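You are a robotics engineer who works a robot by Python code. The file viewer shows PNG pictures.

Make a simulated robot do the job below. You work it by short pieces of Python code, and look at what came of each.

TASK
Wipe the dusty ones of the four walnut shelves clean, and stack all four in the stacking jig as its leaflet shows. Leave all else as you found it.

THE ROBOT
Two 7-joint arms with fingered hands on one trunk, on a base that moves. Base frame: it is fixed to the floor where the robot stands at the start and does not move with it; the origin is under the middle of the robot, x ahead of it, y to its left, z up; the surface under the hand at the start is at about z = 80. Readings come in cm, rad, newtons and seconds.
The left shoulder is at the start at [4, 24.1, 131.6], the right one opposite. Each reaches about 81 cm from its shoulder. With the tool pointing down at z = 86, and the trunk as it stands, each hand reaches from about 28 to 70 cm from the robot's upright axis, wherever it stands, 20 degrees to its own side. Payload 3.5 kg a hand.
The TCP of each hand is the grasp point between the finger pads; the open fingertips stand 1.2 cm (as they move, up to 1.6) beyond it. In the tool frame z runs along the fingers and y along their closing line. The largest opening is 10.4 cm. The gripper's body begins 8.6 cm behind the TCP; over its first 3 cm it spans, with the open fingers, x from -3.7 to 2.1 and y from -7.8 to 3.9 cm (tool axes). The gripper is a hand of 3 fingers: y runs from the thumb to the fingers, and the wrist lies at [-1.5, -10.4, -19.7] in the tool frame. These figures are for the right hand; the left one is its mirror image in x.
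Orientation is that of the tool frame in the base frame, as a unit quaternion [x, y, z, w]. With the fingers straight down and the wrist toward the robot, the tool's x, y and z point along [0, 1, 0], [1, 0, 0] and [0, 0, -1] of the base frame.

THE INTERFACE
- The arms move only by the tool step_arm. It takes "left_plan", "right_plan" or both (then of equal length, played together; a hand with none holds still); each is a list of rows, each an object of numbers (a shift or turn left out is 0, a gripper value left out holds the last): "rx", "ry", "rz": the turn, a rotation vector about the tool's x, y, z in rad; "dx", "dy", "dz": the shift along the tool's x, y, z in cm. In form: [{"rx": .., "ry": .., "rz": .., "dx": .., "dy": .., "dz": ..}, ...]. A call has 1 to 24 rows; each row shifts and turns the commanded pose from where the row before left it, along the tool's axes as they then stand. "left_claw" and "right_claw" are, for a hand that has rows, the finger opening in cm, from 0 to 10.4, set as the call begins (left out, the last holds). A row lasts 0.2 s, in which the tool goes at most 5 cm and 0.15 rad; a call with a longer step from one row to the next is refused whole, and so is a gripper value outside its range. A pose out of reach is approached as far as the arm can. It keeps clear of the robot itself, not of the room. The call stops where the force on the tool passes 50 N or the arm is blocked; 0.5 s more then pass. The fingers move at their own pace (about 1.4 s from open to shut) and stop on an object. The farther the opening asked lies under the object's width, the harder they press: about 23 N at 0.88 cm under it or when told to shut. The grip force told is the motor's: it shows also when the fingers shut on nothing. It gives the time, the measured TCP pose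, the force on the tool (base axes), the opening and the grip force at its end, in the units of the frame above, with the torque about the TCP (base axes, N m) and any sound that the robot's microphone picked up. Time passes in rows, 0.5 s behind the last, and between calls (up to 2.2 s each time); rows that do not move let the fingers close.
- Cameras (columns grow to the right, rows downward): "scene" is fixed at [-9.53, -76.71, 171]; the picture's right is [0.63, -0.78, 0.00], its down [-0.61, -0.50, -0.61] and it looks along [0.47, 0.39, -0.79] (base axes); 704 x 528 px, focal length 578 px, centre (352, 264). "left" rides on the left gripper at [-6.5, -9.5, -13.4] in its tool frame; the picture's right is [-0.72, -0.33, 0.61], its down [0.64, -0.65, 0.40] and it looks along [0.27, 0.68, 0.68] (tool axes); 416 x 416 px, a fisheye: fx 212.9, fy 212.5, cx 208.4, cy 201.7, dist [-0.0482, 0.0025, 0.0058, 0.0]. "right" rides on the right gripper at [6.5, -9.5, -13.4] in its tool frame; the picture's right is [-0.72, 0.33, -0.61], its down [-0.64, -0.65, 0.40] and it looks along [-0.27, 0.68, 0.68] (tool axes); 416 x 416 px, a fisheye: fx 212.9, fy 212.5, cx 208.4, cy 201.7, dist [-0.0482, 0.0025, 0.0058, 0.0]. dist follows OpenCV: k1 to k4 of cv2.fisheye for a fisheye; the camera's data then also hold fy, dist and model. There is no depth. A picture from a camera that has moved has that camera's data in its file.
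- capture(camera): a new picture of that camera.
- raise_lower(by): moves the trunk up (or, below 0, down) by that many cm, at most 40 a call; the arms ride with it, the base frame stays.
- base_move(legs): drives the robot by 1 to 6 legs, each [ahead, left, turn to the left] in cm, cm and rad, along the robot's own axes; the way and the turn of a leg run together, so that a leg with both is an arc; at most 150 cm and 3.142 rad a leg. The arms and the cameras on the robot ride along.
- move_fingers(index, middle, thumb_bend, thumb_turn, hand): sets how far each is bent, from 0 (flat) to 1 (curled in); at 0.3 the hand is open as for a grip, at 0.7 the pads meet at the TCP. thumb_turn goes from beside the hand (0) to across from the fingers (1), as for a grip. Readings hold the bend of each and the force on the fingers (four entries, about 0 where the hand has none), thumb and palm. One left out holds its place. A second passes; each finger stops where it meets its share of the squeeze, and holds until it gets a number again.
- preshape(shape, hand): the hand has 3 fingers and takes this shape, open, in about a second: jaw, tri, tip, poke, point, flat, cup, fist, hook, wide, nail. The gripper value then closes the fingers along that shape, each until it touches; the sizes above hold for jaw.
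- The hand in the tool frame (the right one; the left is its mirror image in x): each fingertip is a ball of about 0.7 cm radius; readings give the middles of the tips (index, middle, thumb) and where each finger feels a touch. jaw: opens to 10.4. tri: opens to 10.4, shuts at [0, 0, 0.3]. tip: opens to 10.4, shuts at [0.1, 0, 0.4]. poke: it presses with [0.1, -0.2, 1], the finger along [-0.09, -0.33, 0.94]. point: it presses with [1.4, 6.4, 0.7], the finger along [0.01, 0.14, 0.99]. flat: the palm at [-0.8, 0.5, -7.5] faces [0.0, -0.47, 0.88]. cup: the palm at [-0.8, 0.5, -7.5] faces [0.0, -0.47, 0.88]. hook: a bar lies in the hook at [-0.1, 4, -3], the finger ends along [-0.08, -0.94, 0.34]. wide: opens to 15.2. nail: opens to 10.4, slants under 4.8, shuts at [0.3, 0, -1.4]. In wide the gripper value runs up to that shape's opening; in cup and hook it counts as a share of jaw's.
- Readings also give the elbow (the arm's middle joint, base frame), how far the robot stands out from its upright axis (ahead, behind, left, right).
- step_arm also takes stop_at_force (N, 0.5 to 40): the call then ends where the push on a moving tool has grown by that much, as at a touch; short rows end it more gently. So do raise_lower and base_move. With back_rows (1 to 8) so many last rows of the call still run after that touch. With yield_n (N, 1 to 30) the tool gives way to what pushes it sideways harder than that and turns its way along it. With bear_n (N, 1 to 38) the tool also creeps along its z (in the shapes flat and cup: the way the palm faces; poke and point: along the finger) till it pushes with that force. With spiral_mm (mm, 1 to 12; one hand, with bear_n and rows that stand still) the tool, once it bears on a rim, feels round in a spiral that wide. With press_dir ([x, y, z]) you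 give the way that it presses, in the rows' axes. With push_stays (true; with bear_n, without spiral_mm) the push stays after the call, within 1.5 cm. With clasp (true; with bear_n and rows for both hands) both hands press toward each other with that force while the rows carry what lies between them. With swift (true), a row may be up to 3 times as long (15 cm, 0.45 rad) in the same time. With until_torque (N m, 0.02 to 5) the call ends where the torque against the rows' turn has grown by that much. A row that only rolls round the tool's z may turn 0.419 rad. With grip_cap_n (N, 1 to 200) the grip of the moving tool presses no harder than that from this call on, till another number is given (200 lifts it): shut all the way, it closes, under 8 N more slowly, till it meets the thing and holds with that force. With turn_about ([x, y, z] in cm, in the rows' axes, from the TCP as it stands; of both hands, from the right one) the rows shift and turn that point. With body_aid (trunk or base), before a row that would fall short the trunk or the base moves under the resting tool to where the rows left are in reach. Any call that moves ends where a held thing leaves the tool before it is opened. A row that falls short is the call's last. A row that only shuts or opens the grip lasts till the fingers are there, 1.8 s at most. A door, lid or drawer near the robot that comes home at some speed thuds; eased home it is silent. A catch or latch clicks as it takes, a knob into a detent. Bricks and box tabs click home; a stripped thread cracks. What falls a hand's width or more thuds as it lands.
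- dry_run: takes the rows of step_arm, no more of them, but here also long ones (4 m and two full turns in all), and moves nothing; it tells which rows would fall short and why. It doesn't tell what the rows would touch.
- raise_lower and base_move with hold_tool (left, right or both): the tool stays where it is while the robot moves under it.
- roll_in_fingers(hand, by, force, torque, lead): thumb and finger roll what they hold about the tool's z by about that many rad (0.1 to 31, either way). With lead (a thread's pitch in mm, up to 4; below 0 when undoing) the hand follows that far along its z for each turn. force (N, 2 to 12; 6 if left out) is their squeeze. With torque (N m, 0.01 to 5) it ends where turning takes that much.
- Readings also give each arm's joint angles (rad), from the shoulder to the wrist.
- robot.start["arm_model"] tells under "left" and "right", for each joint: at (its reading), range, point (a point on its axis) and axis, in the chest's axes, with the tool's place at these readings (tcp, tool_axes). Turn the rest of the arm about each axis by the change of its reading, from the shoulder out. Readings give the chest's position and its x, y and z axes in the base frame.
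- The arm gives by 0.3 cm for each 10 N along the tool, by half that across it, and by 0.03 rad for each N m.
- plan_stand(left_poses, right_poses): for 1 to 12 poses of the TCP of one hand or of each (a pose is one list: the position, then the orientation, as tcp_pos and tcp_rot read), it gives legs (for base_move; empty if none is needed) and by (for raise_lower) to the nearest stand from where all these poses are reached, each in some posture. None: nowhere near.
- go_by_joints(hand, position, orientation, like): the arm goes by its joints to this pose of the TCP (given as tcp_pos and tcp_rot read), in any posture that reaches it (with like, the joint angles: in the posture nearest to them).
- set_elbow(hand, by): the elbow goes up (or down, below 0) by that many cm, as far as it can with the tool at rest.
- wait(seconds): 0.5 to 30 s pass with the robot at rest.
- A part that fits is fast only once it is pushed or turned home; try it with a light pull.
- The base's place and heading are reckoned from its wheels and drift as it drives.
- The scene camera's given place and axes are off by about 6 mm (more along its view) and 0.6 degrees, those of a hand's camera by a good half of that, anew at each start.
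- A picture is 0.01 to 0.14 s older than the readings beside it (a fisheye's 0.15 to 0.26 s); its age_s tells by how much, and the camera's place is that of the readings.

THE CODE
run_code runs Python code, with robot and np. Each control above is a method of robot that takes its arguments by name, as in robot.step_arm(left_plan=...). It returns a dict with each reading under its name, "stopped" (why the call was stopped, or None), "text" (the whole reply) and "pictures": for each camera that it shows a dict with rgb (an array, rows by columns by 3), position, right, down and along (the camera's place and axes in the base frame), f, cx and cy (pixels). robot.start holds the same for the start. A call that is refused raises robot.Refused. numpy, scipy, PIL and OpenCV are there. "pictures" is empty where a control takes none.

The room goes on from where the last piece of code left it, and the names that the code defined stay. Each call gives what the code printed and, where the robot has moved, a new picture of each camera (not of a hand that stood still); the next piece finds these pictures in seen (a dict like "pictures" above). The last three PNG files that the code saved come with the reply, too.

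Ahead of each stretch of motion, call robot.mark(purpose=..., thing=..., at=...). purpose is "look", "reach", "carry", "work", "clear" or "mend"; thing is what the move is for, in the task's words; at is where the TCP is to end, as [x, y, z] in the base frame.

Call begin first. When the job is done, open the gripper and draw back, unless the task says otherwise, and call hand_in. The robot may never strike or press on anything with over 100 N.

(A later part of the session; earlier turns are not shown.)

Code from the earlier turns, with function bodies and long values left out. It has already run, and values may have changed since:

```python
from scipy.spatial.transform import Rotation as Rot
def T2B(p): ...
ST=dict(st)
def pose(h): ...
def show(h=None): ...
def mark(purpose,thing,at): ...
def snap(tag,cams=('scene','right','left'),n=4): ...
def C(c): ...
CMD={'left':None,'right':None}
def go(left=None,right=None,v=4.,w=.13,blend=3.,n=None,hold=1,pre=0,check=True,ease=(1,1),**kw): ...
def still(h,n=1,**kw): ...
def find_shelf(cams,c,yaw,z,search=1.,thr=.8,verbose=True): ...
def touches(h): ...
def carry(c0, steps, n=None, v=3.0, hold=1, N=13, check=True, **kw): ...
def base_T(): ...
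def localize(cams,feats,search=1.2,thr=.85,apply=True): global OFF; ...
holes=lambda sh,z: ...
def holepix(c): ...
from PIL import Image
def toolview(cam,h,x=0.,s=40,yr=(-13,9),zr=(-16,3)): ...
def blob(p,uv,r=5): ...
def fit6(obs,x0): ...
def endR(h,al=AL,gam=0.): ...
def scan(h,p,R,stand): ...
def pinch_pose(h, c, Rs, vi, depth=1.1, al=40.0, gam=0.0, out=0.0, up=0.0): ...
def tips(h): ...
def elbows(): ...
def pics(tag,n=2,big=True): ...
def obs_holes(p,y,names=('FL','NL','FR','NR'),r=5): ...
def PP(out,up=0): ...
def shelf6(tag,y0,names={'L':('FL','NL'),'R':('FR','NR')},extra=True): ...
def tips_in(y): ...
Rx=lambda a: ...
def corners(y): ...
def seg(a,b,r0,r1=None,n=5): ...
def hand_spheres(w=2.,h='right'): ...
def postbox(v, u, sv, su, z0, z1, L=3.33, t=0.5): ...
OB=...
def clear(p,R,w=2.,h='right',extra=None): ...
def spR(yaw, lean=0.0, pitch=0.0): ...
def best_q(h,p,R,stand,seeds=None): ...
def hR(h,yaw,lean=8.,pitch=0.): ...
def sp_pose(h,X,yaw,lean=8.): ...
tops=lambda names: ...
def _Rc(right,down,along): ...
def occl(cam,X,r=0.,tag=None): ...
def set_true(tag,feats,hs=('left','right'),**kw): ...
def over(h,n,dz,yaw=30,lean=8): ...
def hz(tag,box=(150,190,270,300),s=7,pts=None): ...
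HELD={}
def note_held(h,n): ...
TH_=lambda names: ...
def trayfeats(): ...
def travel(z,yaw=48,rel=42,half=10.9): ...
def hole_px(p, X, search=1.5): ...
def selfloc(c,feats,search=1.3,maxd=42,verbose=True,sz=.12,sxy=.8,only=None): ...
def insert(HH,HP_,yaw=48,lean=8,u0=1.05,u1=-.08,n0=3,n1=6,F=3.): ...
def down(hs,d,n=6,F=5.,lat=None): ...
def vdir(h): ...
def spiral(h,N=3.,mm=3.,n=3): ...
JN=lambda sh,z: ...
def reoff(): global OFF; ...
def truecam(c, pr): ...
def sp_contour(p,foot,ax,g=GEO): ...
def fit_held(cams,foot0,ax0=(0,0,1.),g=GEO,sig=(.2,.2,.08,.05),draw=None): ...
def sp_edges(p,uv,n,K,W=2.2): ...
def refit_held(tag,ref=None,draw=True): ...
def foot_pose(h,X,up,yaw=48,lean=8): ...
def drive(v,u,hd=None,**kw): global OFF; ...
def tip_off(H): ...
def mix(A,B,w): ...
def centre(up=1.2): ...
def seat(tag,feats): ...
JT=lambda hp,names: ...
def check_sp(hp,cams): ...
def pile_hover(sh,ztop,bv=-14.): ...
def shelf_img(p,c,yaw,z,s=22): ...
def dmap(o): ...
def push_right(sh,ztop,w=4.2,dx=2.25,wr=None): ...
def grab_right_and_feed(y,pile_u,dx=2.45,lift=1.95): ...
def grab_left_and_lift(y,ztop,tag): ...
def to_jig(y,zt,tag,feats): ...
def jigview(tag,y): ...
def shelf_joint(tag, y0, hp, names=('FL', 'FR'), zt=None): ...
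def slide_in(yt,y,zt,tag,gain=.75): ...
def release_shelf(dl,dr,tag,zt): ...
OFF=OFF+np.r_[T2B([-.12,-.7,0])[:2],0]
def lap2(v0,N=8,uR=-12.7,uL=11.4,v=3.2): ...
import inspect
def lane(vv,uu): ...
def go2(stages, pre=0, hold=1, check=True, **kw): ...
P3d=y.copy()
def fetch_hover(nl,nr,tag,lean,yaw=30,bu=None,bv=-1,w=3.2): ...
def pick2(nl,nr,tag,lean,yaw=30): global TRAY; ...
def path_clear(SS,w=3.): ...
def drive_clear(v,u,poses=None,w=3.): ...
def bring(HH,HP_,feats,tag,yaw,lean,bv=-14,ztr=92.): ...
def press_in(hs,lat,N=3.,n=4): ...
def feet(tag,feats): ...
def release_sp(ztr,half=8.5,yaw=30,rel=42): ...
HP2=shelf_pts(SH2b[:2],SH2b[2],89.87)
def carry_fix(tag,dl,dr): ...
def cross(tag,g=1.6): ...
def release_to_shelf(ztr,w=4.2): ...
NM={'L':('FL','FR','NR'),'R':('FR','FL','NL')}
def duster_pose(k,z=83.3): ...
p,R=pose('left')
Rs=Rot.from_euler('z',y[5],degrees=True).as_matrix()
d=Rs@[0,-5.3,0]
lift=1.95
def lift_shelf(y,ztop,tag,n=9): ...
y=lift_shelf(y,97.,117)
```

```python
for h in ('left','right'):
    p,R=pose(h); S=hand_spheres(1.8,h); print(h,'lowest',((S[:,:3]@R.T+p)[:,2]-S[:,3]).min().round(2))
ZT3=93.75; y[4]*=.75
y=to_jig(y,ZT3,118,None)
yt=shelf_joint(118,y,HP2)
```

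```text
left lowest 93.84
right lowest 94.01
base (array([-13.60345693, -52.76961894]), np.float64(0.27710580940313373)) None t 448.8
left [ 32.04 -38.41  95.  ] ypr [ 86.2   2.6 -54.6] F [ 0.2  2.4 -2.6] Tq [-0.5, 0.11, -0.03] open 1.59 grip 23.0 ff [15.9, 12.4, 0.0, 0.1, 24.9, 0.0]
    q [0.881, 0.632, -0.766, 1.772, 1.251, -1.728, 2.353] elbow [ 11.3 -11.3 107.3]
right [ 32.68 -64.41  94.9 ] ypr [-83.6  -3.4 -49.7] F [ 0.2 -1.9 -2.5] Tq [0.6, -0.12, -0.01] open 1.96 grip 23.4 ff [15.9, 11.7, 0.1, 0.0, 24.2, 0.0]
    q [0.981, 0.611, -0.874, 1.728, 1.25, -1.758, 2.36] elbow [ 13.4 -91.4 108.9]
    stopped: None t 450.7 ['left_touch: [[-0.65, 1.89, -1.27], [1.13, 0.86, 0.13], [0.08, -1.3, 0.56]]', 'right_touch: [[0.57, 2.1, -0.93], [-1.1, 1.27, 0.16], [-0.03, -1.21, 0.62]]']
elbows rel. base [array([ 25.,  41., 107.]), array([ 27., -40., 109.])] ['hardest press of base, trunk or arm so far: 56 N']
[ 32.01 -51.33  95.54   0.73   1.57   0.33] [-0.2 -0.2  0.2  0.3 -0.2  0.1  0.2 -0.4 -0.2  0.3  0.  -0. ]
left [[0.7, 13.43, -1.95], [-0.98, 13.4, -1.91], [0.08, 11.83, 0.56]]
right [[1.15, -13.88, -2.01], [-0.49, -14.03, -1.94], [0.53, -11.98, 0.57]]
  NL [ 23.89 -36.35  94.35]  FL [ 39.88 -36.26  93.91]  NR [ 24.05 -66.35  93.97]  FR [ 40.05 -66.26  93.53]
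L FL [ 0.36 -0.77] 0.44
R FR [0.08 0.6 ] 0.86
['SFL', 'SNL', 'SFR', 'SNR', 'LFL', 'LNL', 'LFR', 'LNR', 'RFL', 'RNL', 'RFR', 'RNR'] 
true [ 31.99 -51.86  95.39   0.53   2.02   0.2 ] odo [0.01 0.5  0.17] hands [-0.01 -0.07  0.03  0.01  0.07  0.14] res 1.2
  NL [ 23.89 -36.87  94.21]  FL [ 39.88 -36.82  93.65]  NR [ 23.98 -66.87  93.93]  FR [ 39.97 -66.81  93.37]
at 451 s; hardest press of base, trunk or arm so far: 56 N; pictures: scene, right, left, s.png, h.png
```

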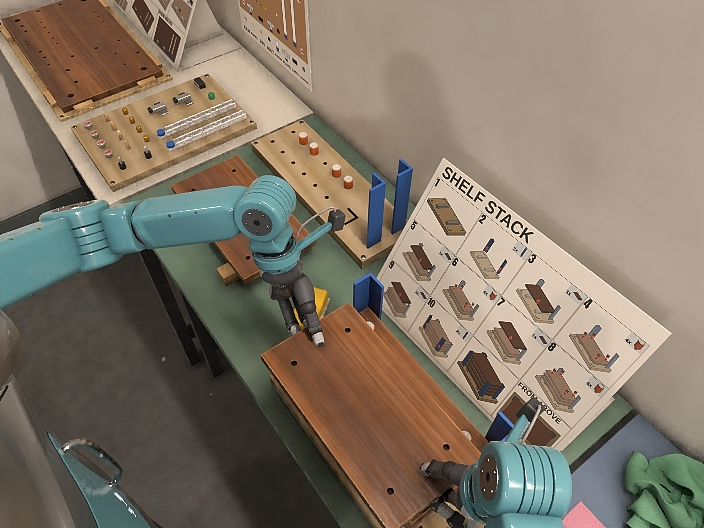

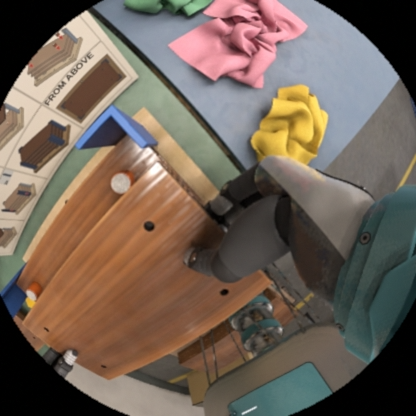

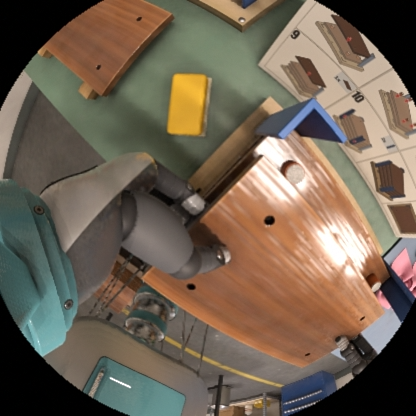

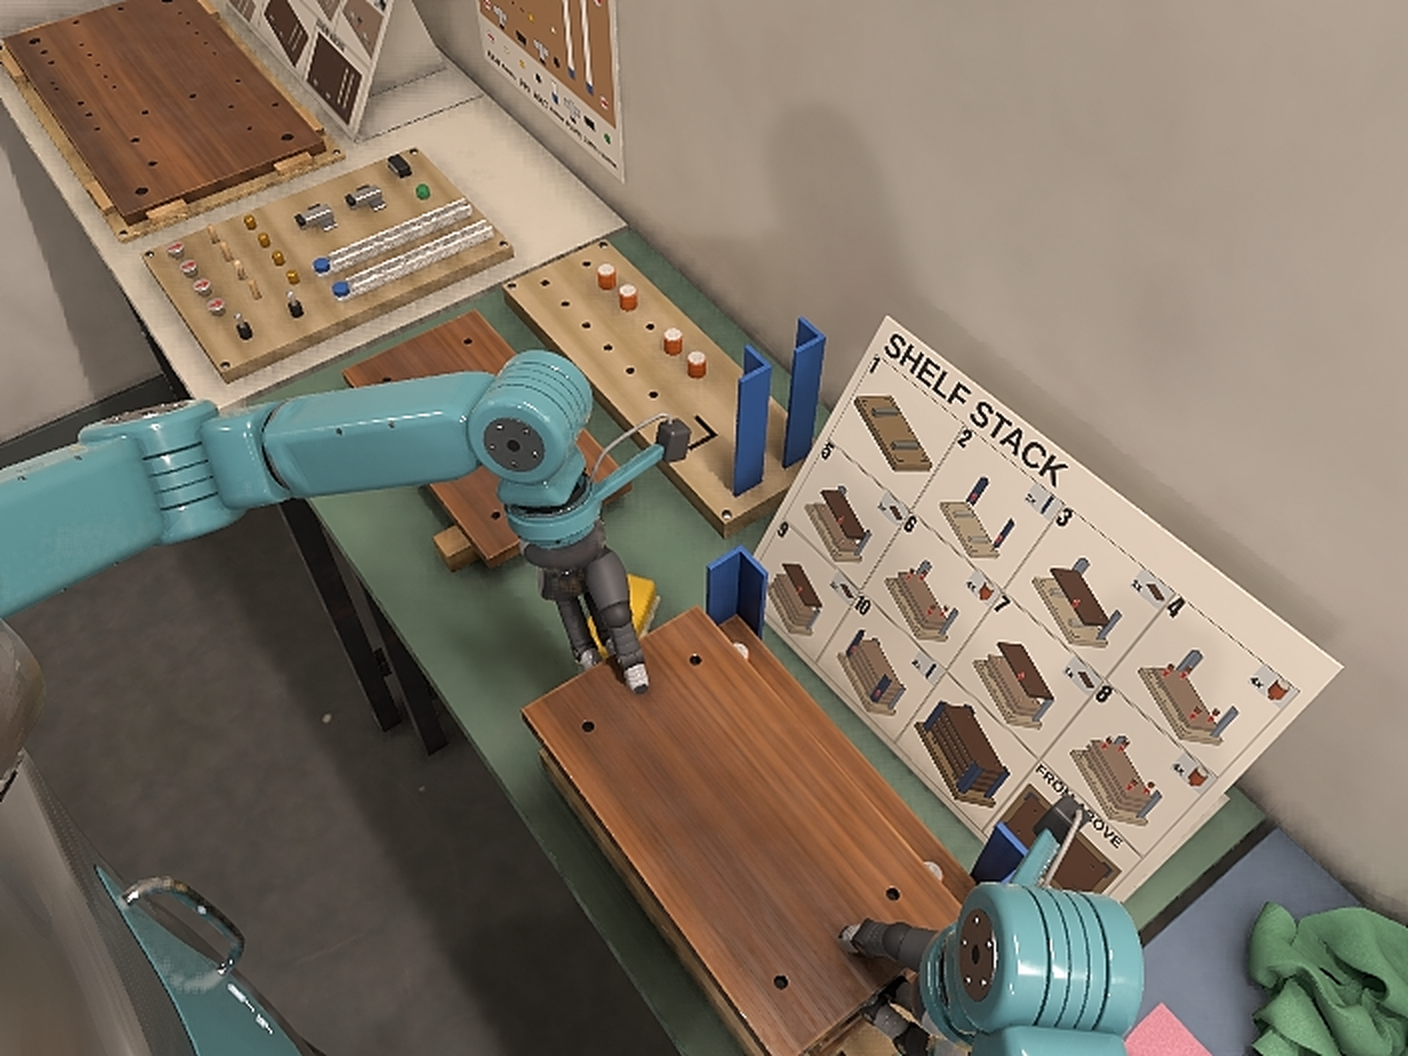

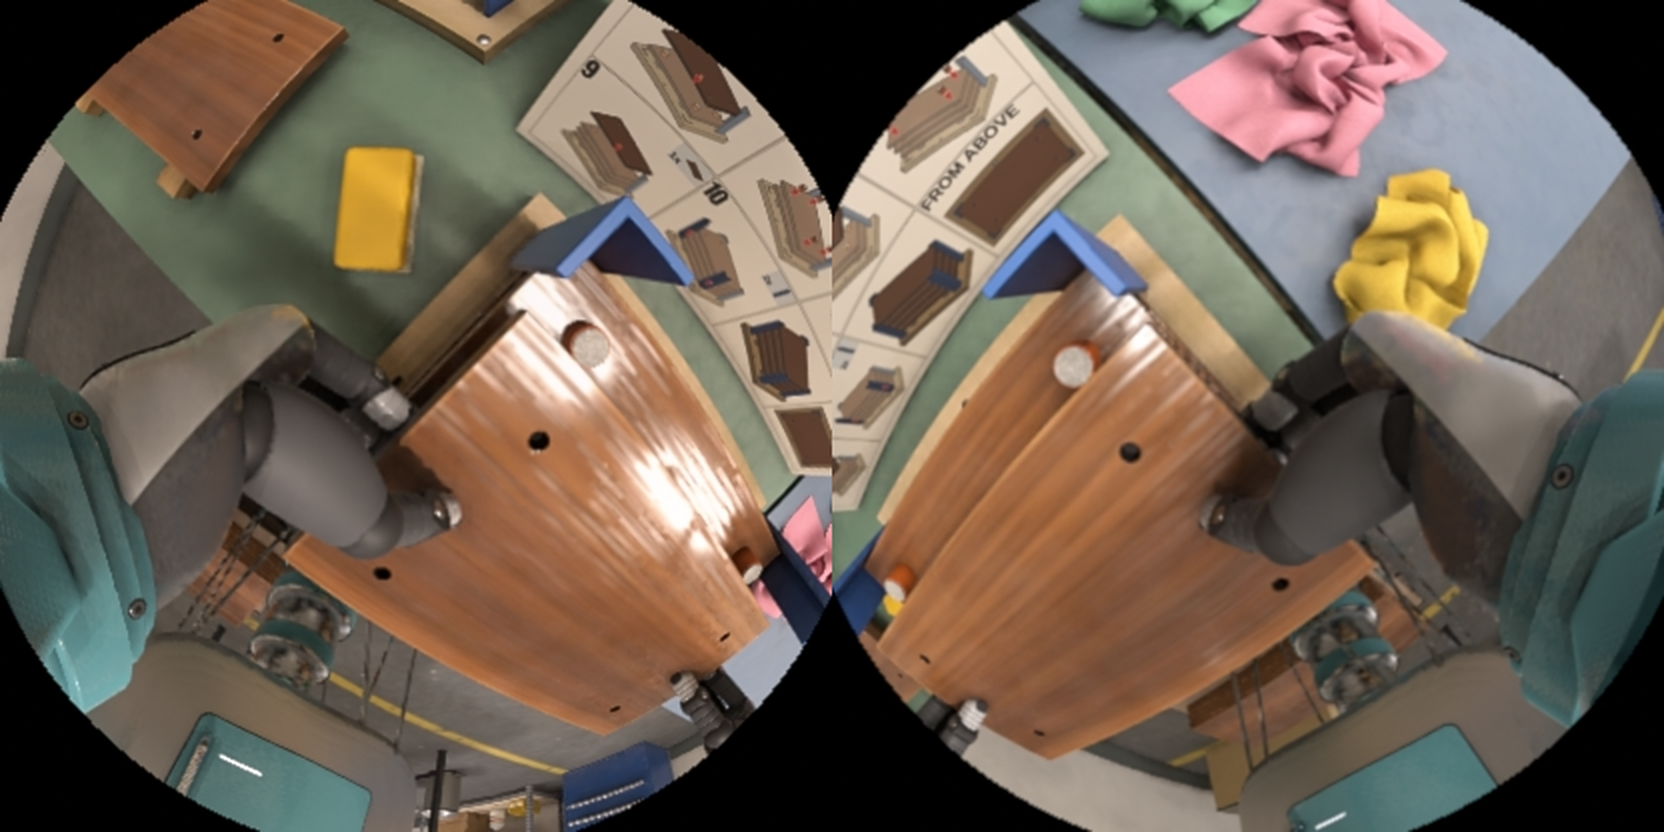

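```python
SH3=slide_in(yt,y,93.68,119)
y2=shelf6(119,np.r_[36,-51.2,93.8,0,0,0],NM); tips_in(y2); corners(y2)
for z_ in (93.6,93.7,93.8): find_shelf(['S119'],[35.98,-51.73],0,z_,verbose=False)
```

```text
left [ 36.09 -38.3   93.18] ypr [ 86.1   1.1 -54.9] F [-1.3  1.3 -0.3] Tq [-0.52, 0.12, 0.01] open 1.59 grip 23.1 ff [14.6, 12.5, 0.0, 0.0, 26.7, 0.1]
    q [0.923, 0.564, -0.785, 1.569, 1.203, -1.667, 2.217] elbow [ 12.7 -13.  107.3]
right [ 36.68 -64.24  93.46] ypr [-83.9  -1.7 -48.9] F [ 0.3 -0.7  0.4] Tq [0.64, -0.18, -0.06] open 2.06 grip 23.3 ff [14.6, 13.3, 0.1, 0.1, 26.9, 0.0]
    q [1.025, 0.536, -0.901, 1.536, 1.185, -1.707, 2.248] elbow [ 14.9 -89.2 109.3]
    stopped: None t 453.5 ['left_touch: [[-0.62, 1.9, -1.36], [1.11, 0.9, 0.13], [0.01, -1.34, 0.48]]', 'right_touch: [[0.56, 1.98, -0.87], [-1.13, 1.3, 0.04], [-0.16, -1.24, 0.51]]']
   S119 FL [ 40.78 -40.72] 0.95
   S119 NL [ 31.18 -40.73] 0.96
   S119 FR [ 40.79 -62.7 ] 0.96
   S119 NR [ 31.19 -62.7 ] 0.94
shelf [ 3.598e+01 -5.171e+01  3.000e-02] res 0.02
[ 3.608e+01 -5.116e+01  9.379e+01  3.900e-01 -1.500e-01  9.000e-02] [ 0.1 -0.1 -0.   0.  -0.1  0.1 -0.1 -0.1  0.2  0.2 -0.  -0.1]
left [[0.6, 13.38, -1.95], [-1.07, 13.34, -1.9], [0.0, 11.78, 0.56]]
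right [[1.13, -13.81, -1.68], [-0.58, -13.97, -1.69], [0.43, -11.9, 0.83]]
  NL [ 28.06 -36.16  92.27]  FL [ 44.06 -36.14  92.31]  NR [ 28.11 -66.16  92.07]  FR [ 44.11 -66.14  92.11]
shelf [ 3.601e+01 -5.169e+01  3.000e-02] res 0.01
shelf [ 3.598e+01 -5.172e+01  3.000e-02] res 0.02
shelf [ 3.594e+01 -5.175e+01  3.000e-02] res 0.03
at 454 s; hardest press of base, trunk or arm so far: 56 N; pictures: scene, right, left, s.png, h.png
```

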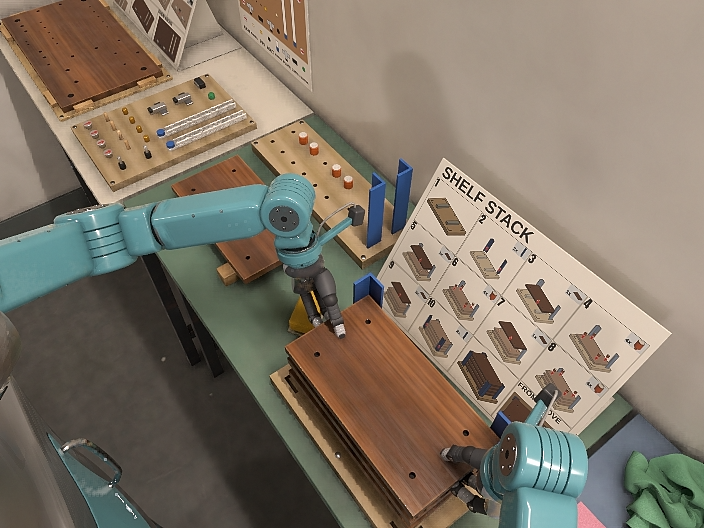

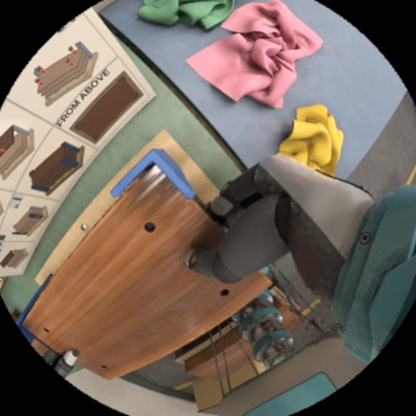

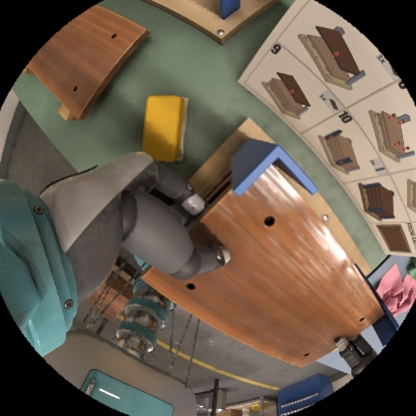

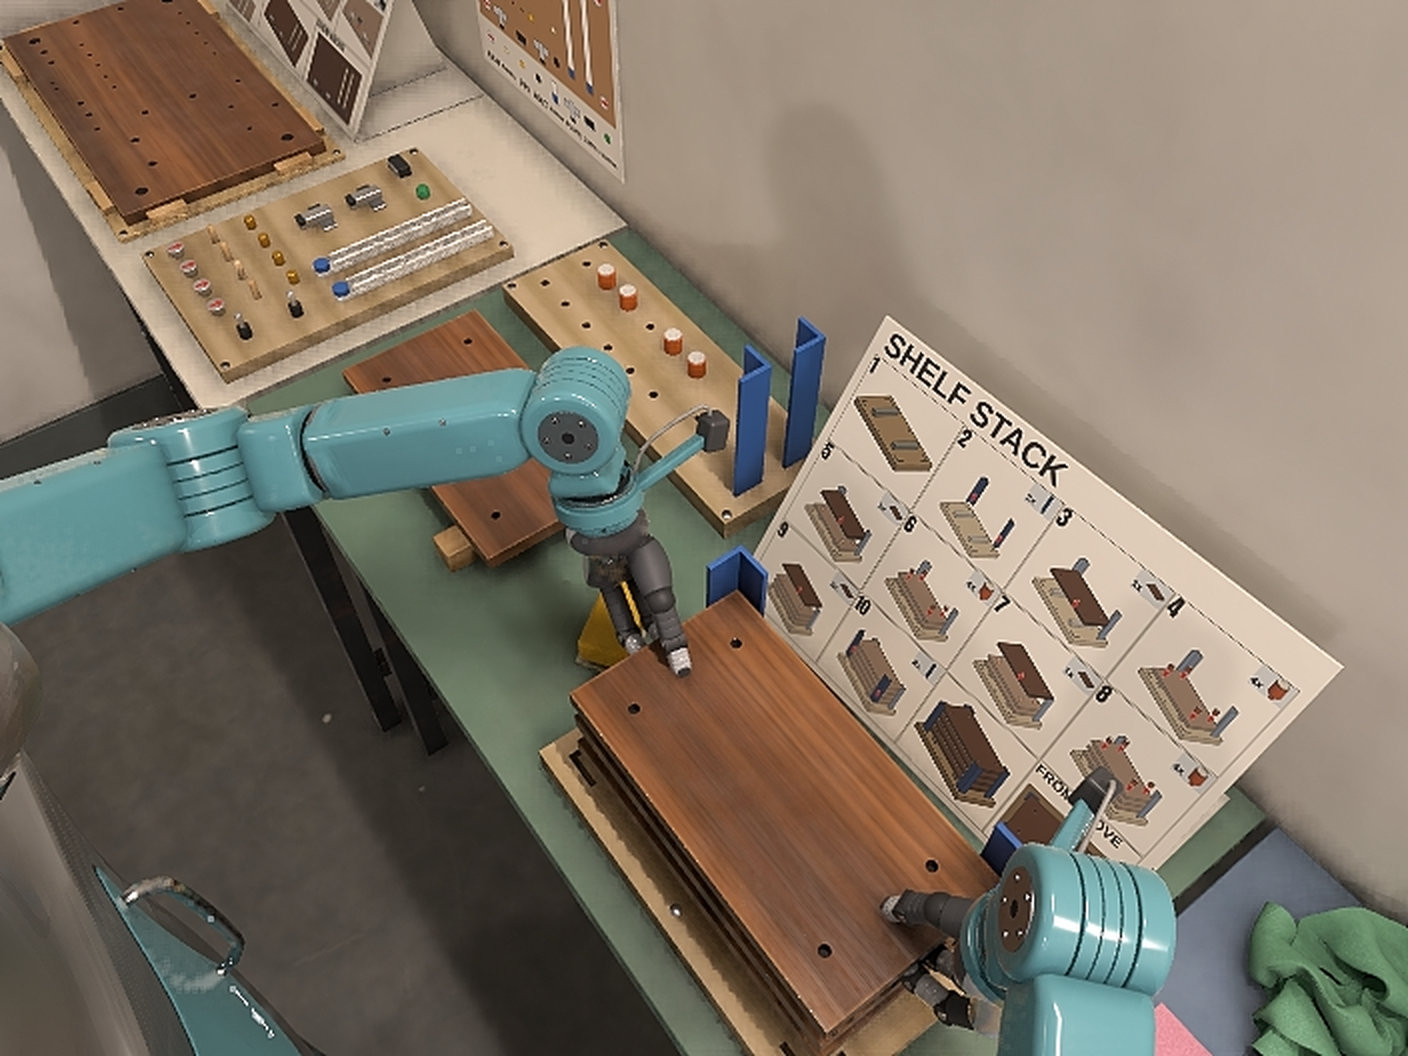

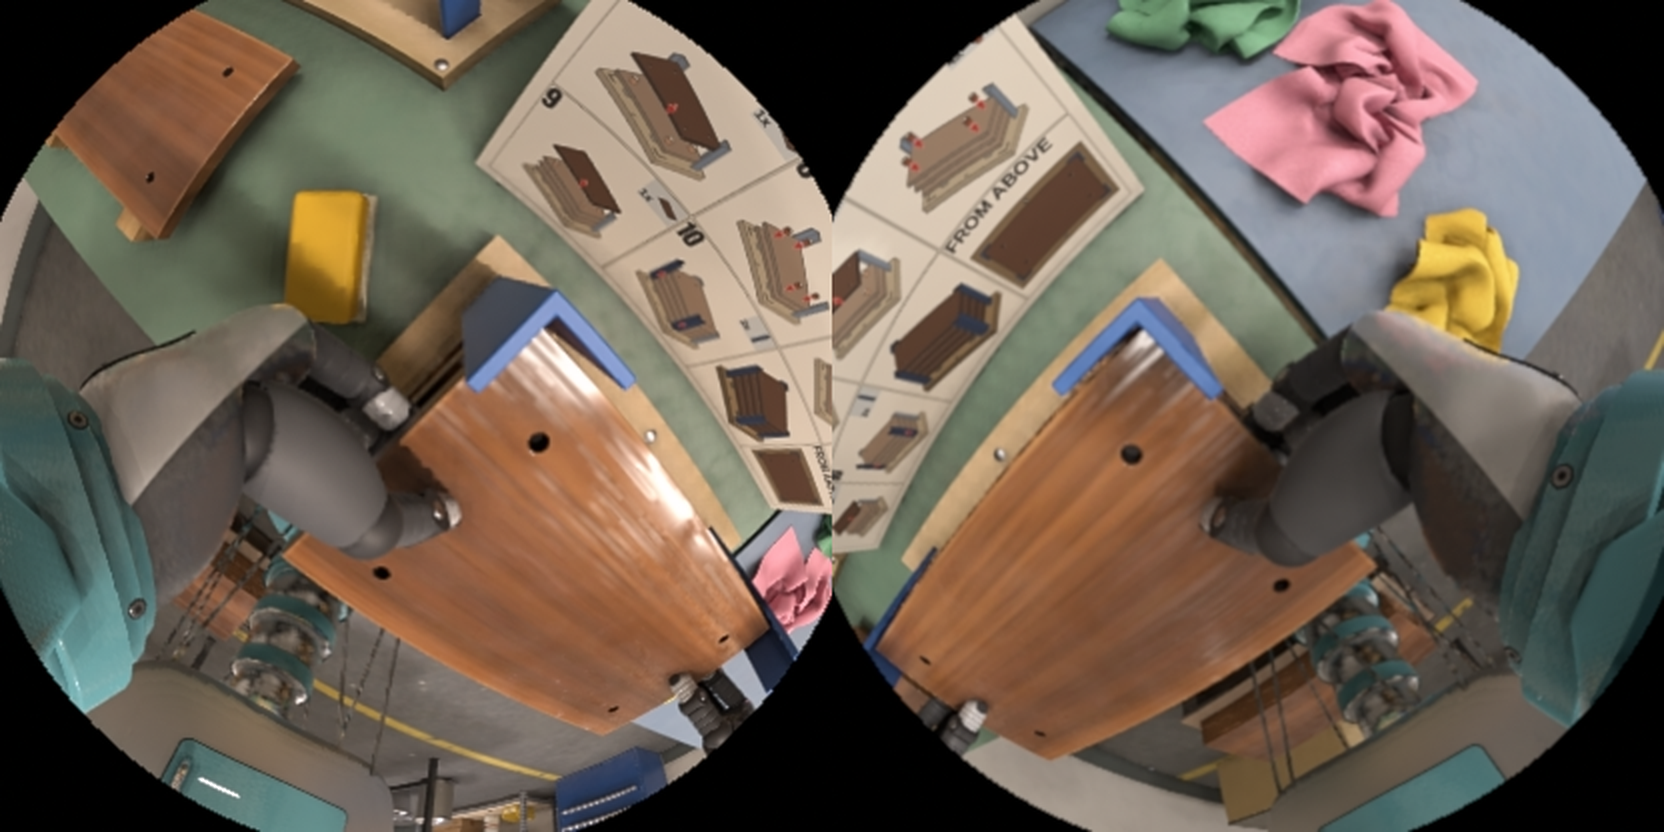

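```python
def release_shelf2(zt,TP,odo,wl=3.,wr=3.1):
    global OFF
    OFF=OFF+np.r_[T2B([-odo[0],-odo[1],0])[:2],0]; CMD['left']=CMD['right']=None
    TP=TP(); S_={'left':1,'right':-1}
    stg=[dict(n=3,ease=(1,0),**{h:[(pose(h)[0]+[0,s*3.2,0],pose(h)[1])] for h,s in S_.items()}),
         dict(n=2,ease=(0,0),**{h:[(pose(h)[0]+[-1.5,s*3.8,4.2],pose(h)[1])] for h,s in S_.items()}),
         dict(ease=(0,1),**{h:[(pose(h)[0]+[-4,s*2.,5.8],Rot.from_rotvec(Rot.from_matrix(TP[h][1]@pose(h)[1].T).as_rotvec()*.25).as_matrix()@pose(h)[1],2.),TP[h]] for h,s in S_.items()})]
    P_,A_=go2(stg,check='only')
    OB['stack']=[(np.array([28,-66.73,82.]),np.array([44,-36.73,zt+.1]))]
    m=path_clear({h:A_[h][3:] for h in A_},3.1); del OB['stack']; assert m>.6
    mark('clear','shelf',TP['right'][0])
    go2(stg,pre=3,hold=0,left_claw=wl,right_claw=wr); show(); elbows()
def sp_travel(z=99.,half=8.5):
    b,_=base_T(); return {h:(np.array([b[0]+42,b[1]+s*half,z]),hR(h,30,0)) for h,s in (('left',1),('right',-1))}
release_shelf2(93.7,sp_travel,(.08,.53)); snap(120,('scene',),6)
find_shelf(['S120'],[35.98,-51.73],0,93.65)
```

```text
left min clearance (1.58, 'stack') row 0 [ 35.3 -35.3  95.3]
right min clearance (1.9, 'stack') row 0 [ 35.9 -68.3  95.6]
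hand-hand 9.59
left [ 28.33 -43.88  98.78] ypr [-29.8   0.4   0. ] F [ 0.8  0.  -1.1] Tq [0.01, -0.01, -0.02] open 3.17 grip 0.1 ff [0.0, 0.1, 0.0, 0.0, 0.0, 0.1]
    q [1.114, 0.679, -1.166, 2.257, 0.747, -1.447, 0.869] elbow [ 13.5 -11.3 111.6]
right [ 28.35 -60.93  98.84] ypr [30.   0.  -0.2] F [-0.2  0.4  0.1] Tq [-0.01, 0.0, 0.02] open 2.97 grip 0.1 ff [0.1, 0.1, 0.0, 0.0, 0.1, 0.0]
    q [1.176, 0.726, -1.236, 2.265, 0.773, -1.4, 0.913] elbow [ 14.2 -94.1 113.2]
    stopped: None t 461.1 []
elbows rel. base [array([ 27.,  41., 112.]), array([ 28., -42., 113.])] ['hardest press of base, trunk or arm so far: 56 N']
   S120 FL [ 40.78 -40.7 ] 0.96
   S120 NL [ 31.16 -40.72] 0.86
   S120 FR [ 40.78 -62.7 ] 0.96
   S120 NR [ 31.73 -61.79] 0.42
shelf [ 3.598e+01 -5.171e+01  4.000e-02] res 0.01
at 461 s; hardest press of base, trunk or arm so far: 56 N; pictures: scene, right, left
```

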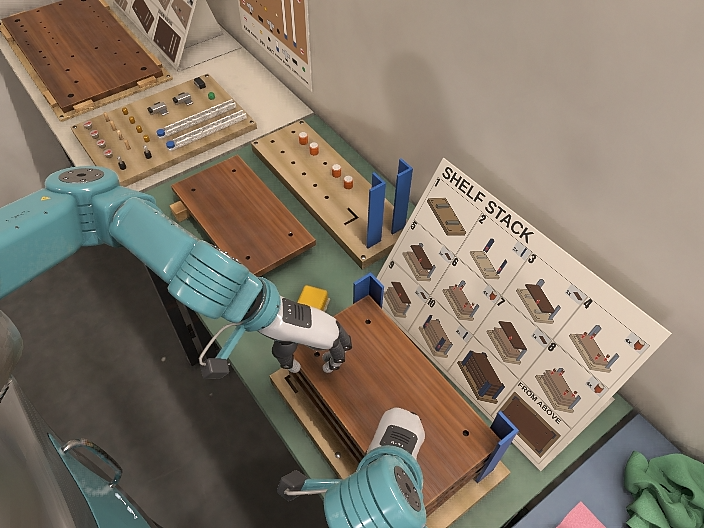

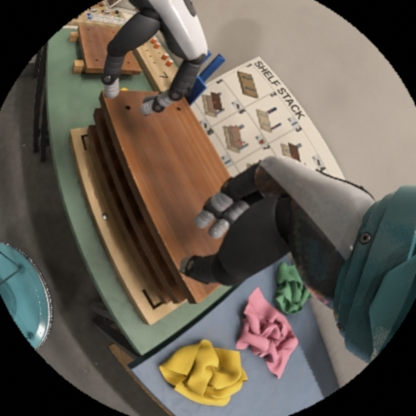

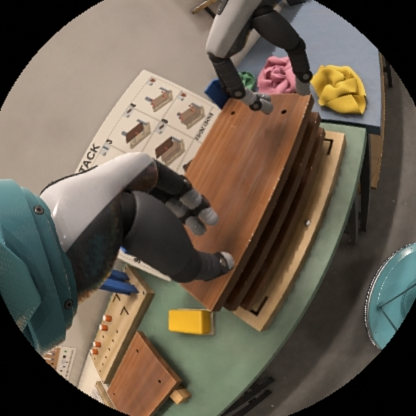

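```python
SH3=np.array([35.98,-51.71,.04])
P4=find_shelf(['S120'],[39.6,-.8],0,84.3); PILE=holes(P4,84.3)
o=shelf_img(C('S120'),P4[:2],P4[2],84.3); o2=shelf_img(C('S104'),P3d[:2],P3d[2],85.9)
Image.fromarray(np.vstack([np.hstack([np.clip(a,0,255).astype(np.uint8),dmap(a)]) for a in (o,o2)])).save('d.png')
assert drive_clear(0,4.3,None,3.2)>2
fetch_hover('F1','F4',121,0,30,4.3,0)
```

```text
S120 FL [44.29 10.18] 0.97
   S120 NL [34.7 10.1] 0.96
   S120 FR [ 44.38 -11.81] 0.93
   S120 NR [ 34.81 -11.85] 0.97
shelf [39.55 -0.84  0.27] res 0.03
left min clearance (6.49, 'FL') row 5 [ 30.7 -34.1  98.8]
right min clearance (2.98, 'FL') row 13 [ 34.5 -35.5  98.8]
hand-hand 9.61
left min clearance (6.49, 'FL') row 5 [ 30.7 -34.1  98.8]
right min clearance (2.98, 'FL') row 13 [ 34.5 -35.5  98.8]
hand-hand 9.61
base (array([0.47191383, 4.78803607]), np.float64(-0.18126042670152684)) None t 464.6
left min clearance (4.21, 'wall') row 8 [62.2 10.6 87.4]
right min clearance (4.27, 'wall') row 8 [62.1 -2.1 87.4]
hand-hand 5.34
left [62.13 10.8  87.37] ypr [-29.8   0.3  -0. ] F [-0.1 -0.8  0.2] Tq [0.01, 0.0, 0.01] open 3.17 grip 0.1 ff [0.0, 0.0, 0.0, 0.0, 0.0, 0.0]
    q [1.134, 0.304, -1.192, 1.147, 0.845, -0.906, 0.3] elbow [ 31.7  34.6 109.3]
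right [62.13 -2.17 87.53] ypr [29.7 -0.1 -0.1] F [ 0.7  0.9 -0.4] Tq [0.01, -0.03, 0.0] open 2.98 grip 0.1 ff [0.0, 0.1, 0.1, 0.1, 0.0, 0.1]
    q [1.185, 0.302, -1.283, 1.141, 0.883, -0.88, 0.358] elbow [ 32.4 -26.7 110.9]
    stopped: None t 467.4 []
elbows rel. base [array([ 31.,  31., 109.]), array([ 32., -31., 111.])] ['hardest press of base, trunk or arm so far: 56 N']
L121 ['F2', 'hN0', 'hN1', 'hN2', 'hN3', 'hN4', 'hN5', 'hF3'] shift [-0.58  1.07  0.11] turn [-0.01  0.   -0.04] res px [0.  0.1 0.  0.1 0.  0.1 0.1 0.1]
    left [61.73 11.78 87.54] [-30.    0.2   0.1]
R121 ['F1', 'F2', 'hN0', 'hN1', 'hN2', 'hN3', 'hN4', 'hN5', 'hF3'] shift [-0.37  0.87 -0.  ] turn [ 0.02 -0.01 -0.2 ] res px [0.4 0.1 0.2 0.2 0.1 0.1 0.1 0.2 0.2]
    right [61.65 -1.24 87.39] [29.5 -0.2 -0.3]
left off target [-0.44  1.13  0.17]
right off target [-0.46  0.86  0.01]
at 467 s; hardest press of base, trunk or arm so far: 56 N; pictures: scene, right, left, d.png
```

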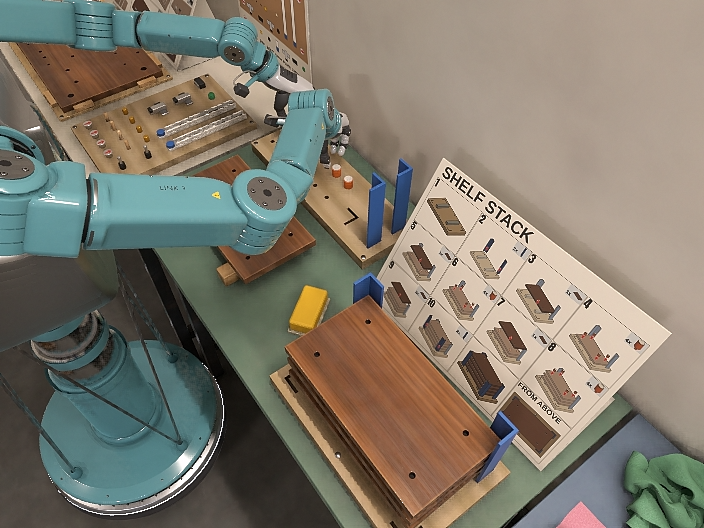

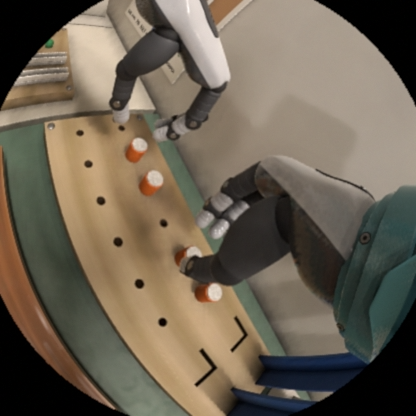

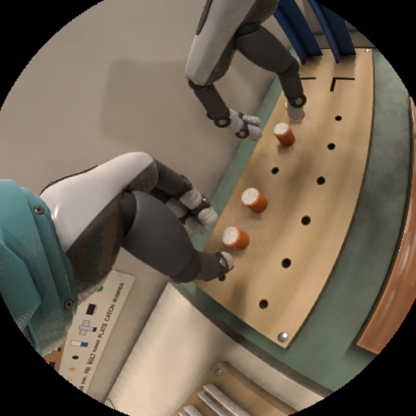

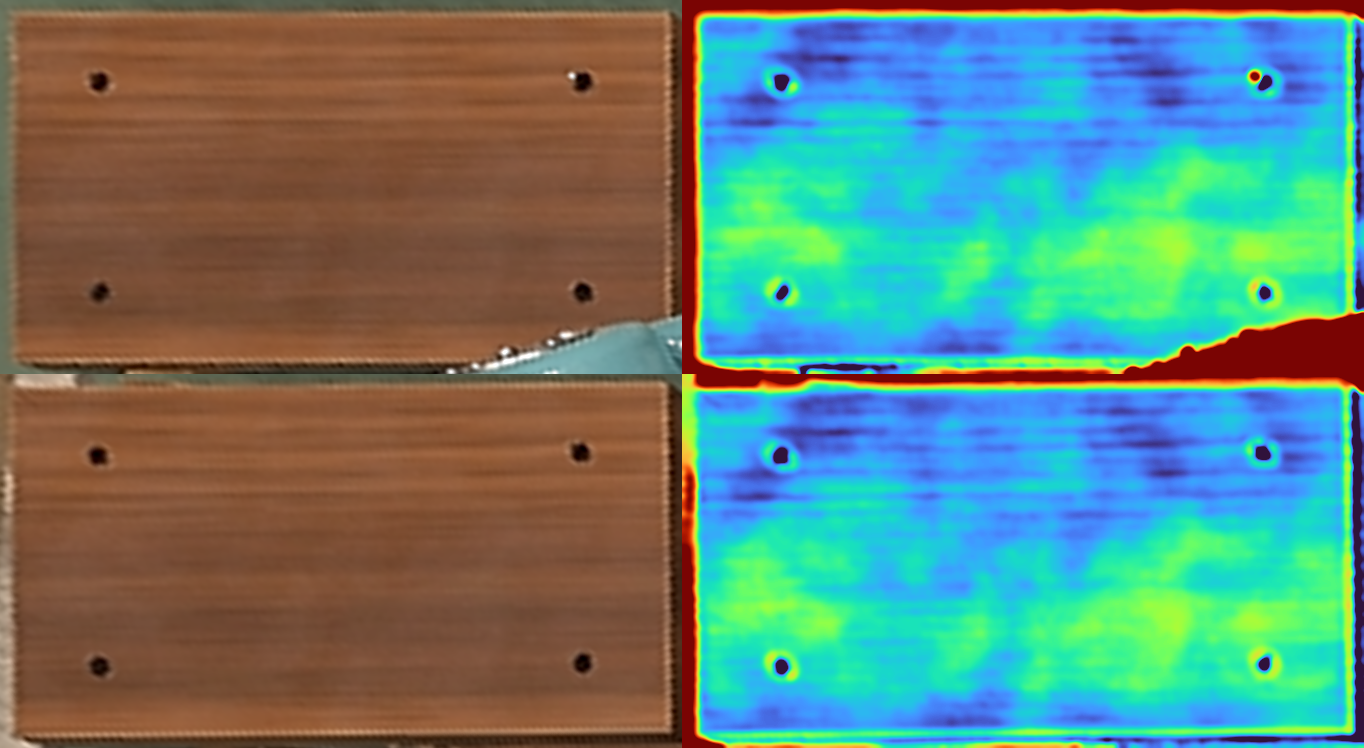

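```python
src=inspect.getsource(pick2).replace("go(**W,n=5,hold=0,check=False)","go(**W,n=7 if max(np.linalg.norm((CMD[h][0]-W[h][0][0])[:2]) for h in N)>.8 else 5,hold=0,check=False)").replace("over(h,N[h],2.1,yaw,lean)+(.6,)","over(h,N[h],2.3,yaw,lean)+(.4,)")
exec(src)
pick2('F1','F4',122,0); H0=dict(HELD); H1_=refit_held(123)
```

```text
{'left': (1.16, [5.5, 3.0, 0.0, 0.0, 7.8, 0.1], [[-0.53, 1.1, 0.43], [1.04, 1.18, 0.45], [-0.02, -1.55, 0.33]]), 'right': (1.01, [5.2, 2.5, 0.1, 0.0, 6.8, 0.1], [[0.6, 1.18, 0.44], [-1.15, 1.41, 0.37], [-0.03, -1.37, 0.25]])}
L122 ['F2', 'hN0', 'hN1', 'hN2', 'hN3', 'hN4', 'hN5', 'hF3', 'hF0'] shift [0.06 0.04 0.14] turn [ 0.03  0.02 -0.09] res px [0.2 0.  0.1 0.1 0.1 0.1 0.1 0.3 0.1]
    left [62.19 10.57 84.4 ] [-30.    0.3   0. ]
R122 ['F2', 'hN0', 'hN1', 'hN2', 'hN3', 'hN4', 'hN5', 'hF3'] shift [ 0.09 -0.21 -0.04] turn [-0.09  0.01 -0.1 ] res px [0.3 0.2 0.1 0.1 0.2 0.1 0.1 0.1]
    right [62.18 -2.06 84.42] [30.1  0.1  0.2]
left foot in tool [0.17 0.04 1.77] grip point [0.17 0.04 0.4 ]
right foot in tool [-0.13  0.02  1.78] grip point [-0.12  0.02  0.41]
left [62.24 10.56 86.79] ypr [-29.8   0.2   0.1] F [ 0.3 -0.5  0. ] Tq [0.03, -0.02, 0.02] open 1.12 grip 9.7 ff [5.7, 3.4, 0.1, 0.0, 8.9, 0.1]
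    q [1.15, 0.26, -1.22, 1.084, 0.852, -0.876, 0.302] elbow [ 32.1  34.1 110.1]
right [62.13 -2.16 87.08] ypr [30.   0.1  0.2] F [-0.5  0.7  0.2] Tq [-0.03, -0.03, 0.01] open 1.16 grip 9.7 ff [7.3, 4.8, 0.0, 0.1, 9.3, 0.0]
    q [1.173, 0.305, -1.265, 1.107, 0.908, -0.85, 0.297] elbow [ 32.  -25.7 111. ]
    stopped: None t 472.2 ['left_touch: [[-0.32, 0.76, 0.45], [0.8, 0.85, 0.43], [0.14, -1.03, 0.34]]', 'right_touch: [[0.27, 0.87, 0.45], [-0.82, 1.01, 0.47], [-0.16, -1.01, 0.29]]']
L123 ['F2', 'hN0', 'hN1', 'hN2', 'hN3', 'hN4', 'hN5', 'hF1', 'hF3', 'hF4', 'hF0'] shift [-0.11 -0.    0.01] turn [-0.    0.04 -0.07] res px [0.  0.1 0.  0.1 0.1 0.  0.1 0.2 0.2 0.2 0.1]
    left [62.17 10.56 87.02] [-30.    0.2   0.1]
R123 ['F2', 'F5', 'hN0', 'hN1', 'hN2', 'hN3', 'hN4', 'hN5', 'hF1', 'hF3', 'hF4', 'hF0'] shift [ 0.03 -0.02 -0.14] turn [-0.09  0.04 -0.15] res px [0.4 0.4 0.  0.2 0.1 0.1 0.1 0.1 0.5 0.1 0.5 0.3]
    right [62.28 -2.09 86.98] [30.   0.   0.2]
left foot - tray hole [-0.02 -0.01  2.63] [[-0.53, 1.1, 0.43], [1.04, 1.18, 0.45], [0.04, -1.49, 0.27]]
right foot - tray hole [ 0.11 -0.04  2.57] [[0.55, 1.21, 0.43], [-1.15, 1.41, 0.37], [-0.03, -1.37, 0.25]]
left foot [ 0.06 -0.05  0.14] tip [ 0.07 -0.02  0.14] tilt [-0.8 -2.2] {'felt': (11, -0.01), 'peg': (7, 0.08), 'rim': (11, -0.01), 'side': (5, -0.04)}
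right foot [ 0.05 -0.02  0.03] tip [ 0.04 -0.03  0.03] tilt [1.  0.7] {'felt': (3, -0.06), 'peg': (7, 0.09), 'rim': (12, -0.09), 'side': (7, -0.1)}
at 472 s; hardest press of base, trunk or arm so far: 56 N; pictures: scene, right, left, a.png, b.png
```

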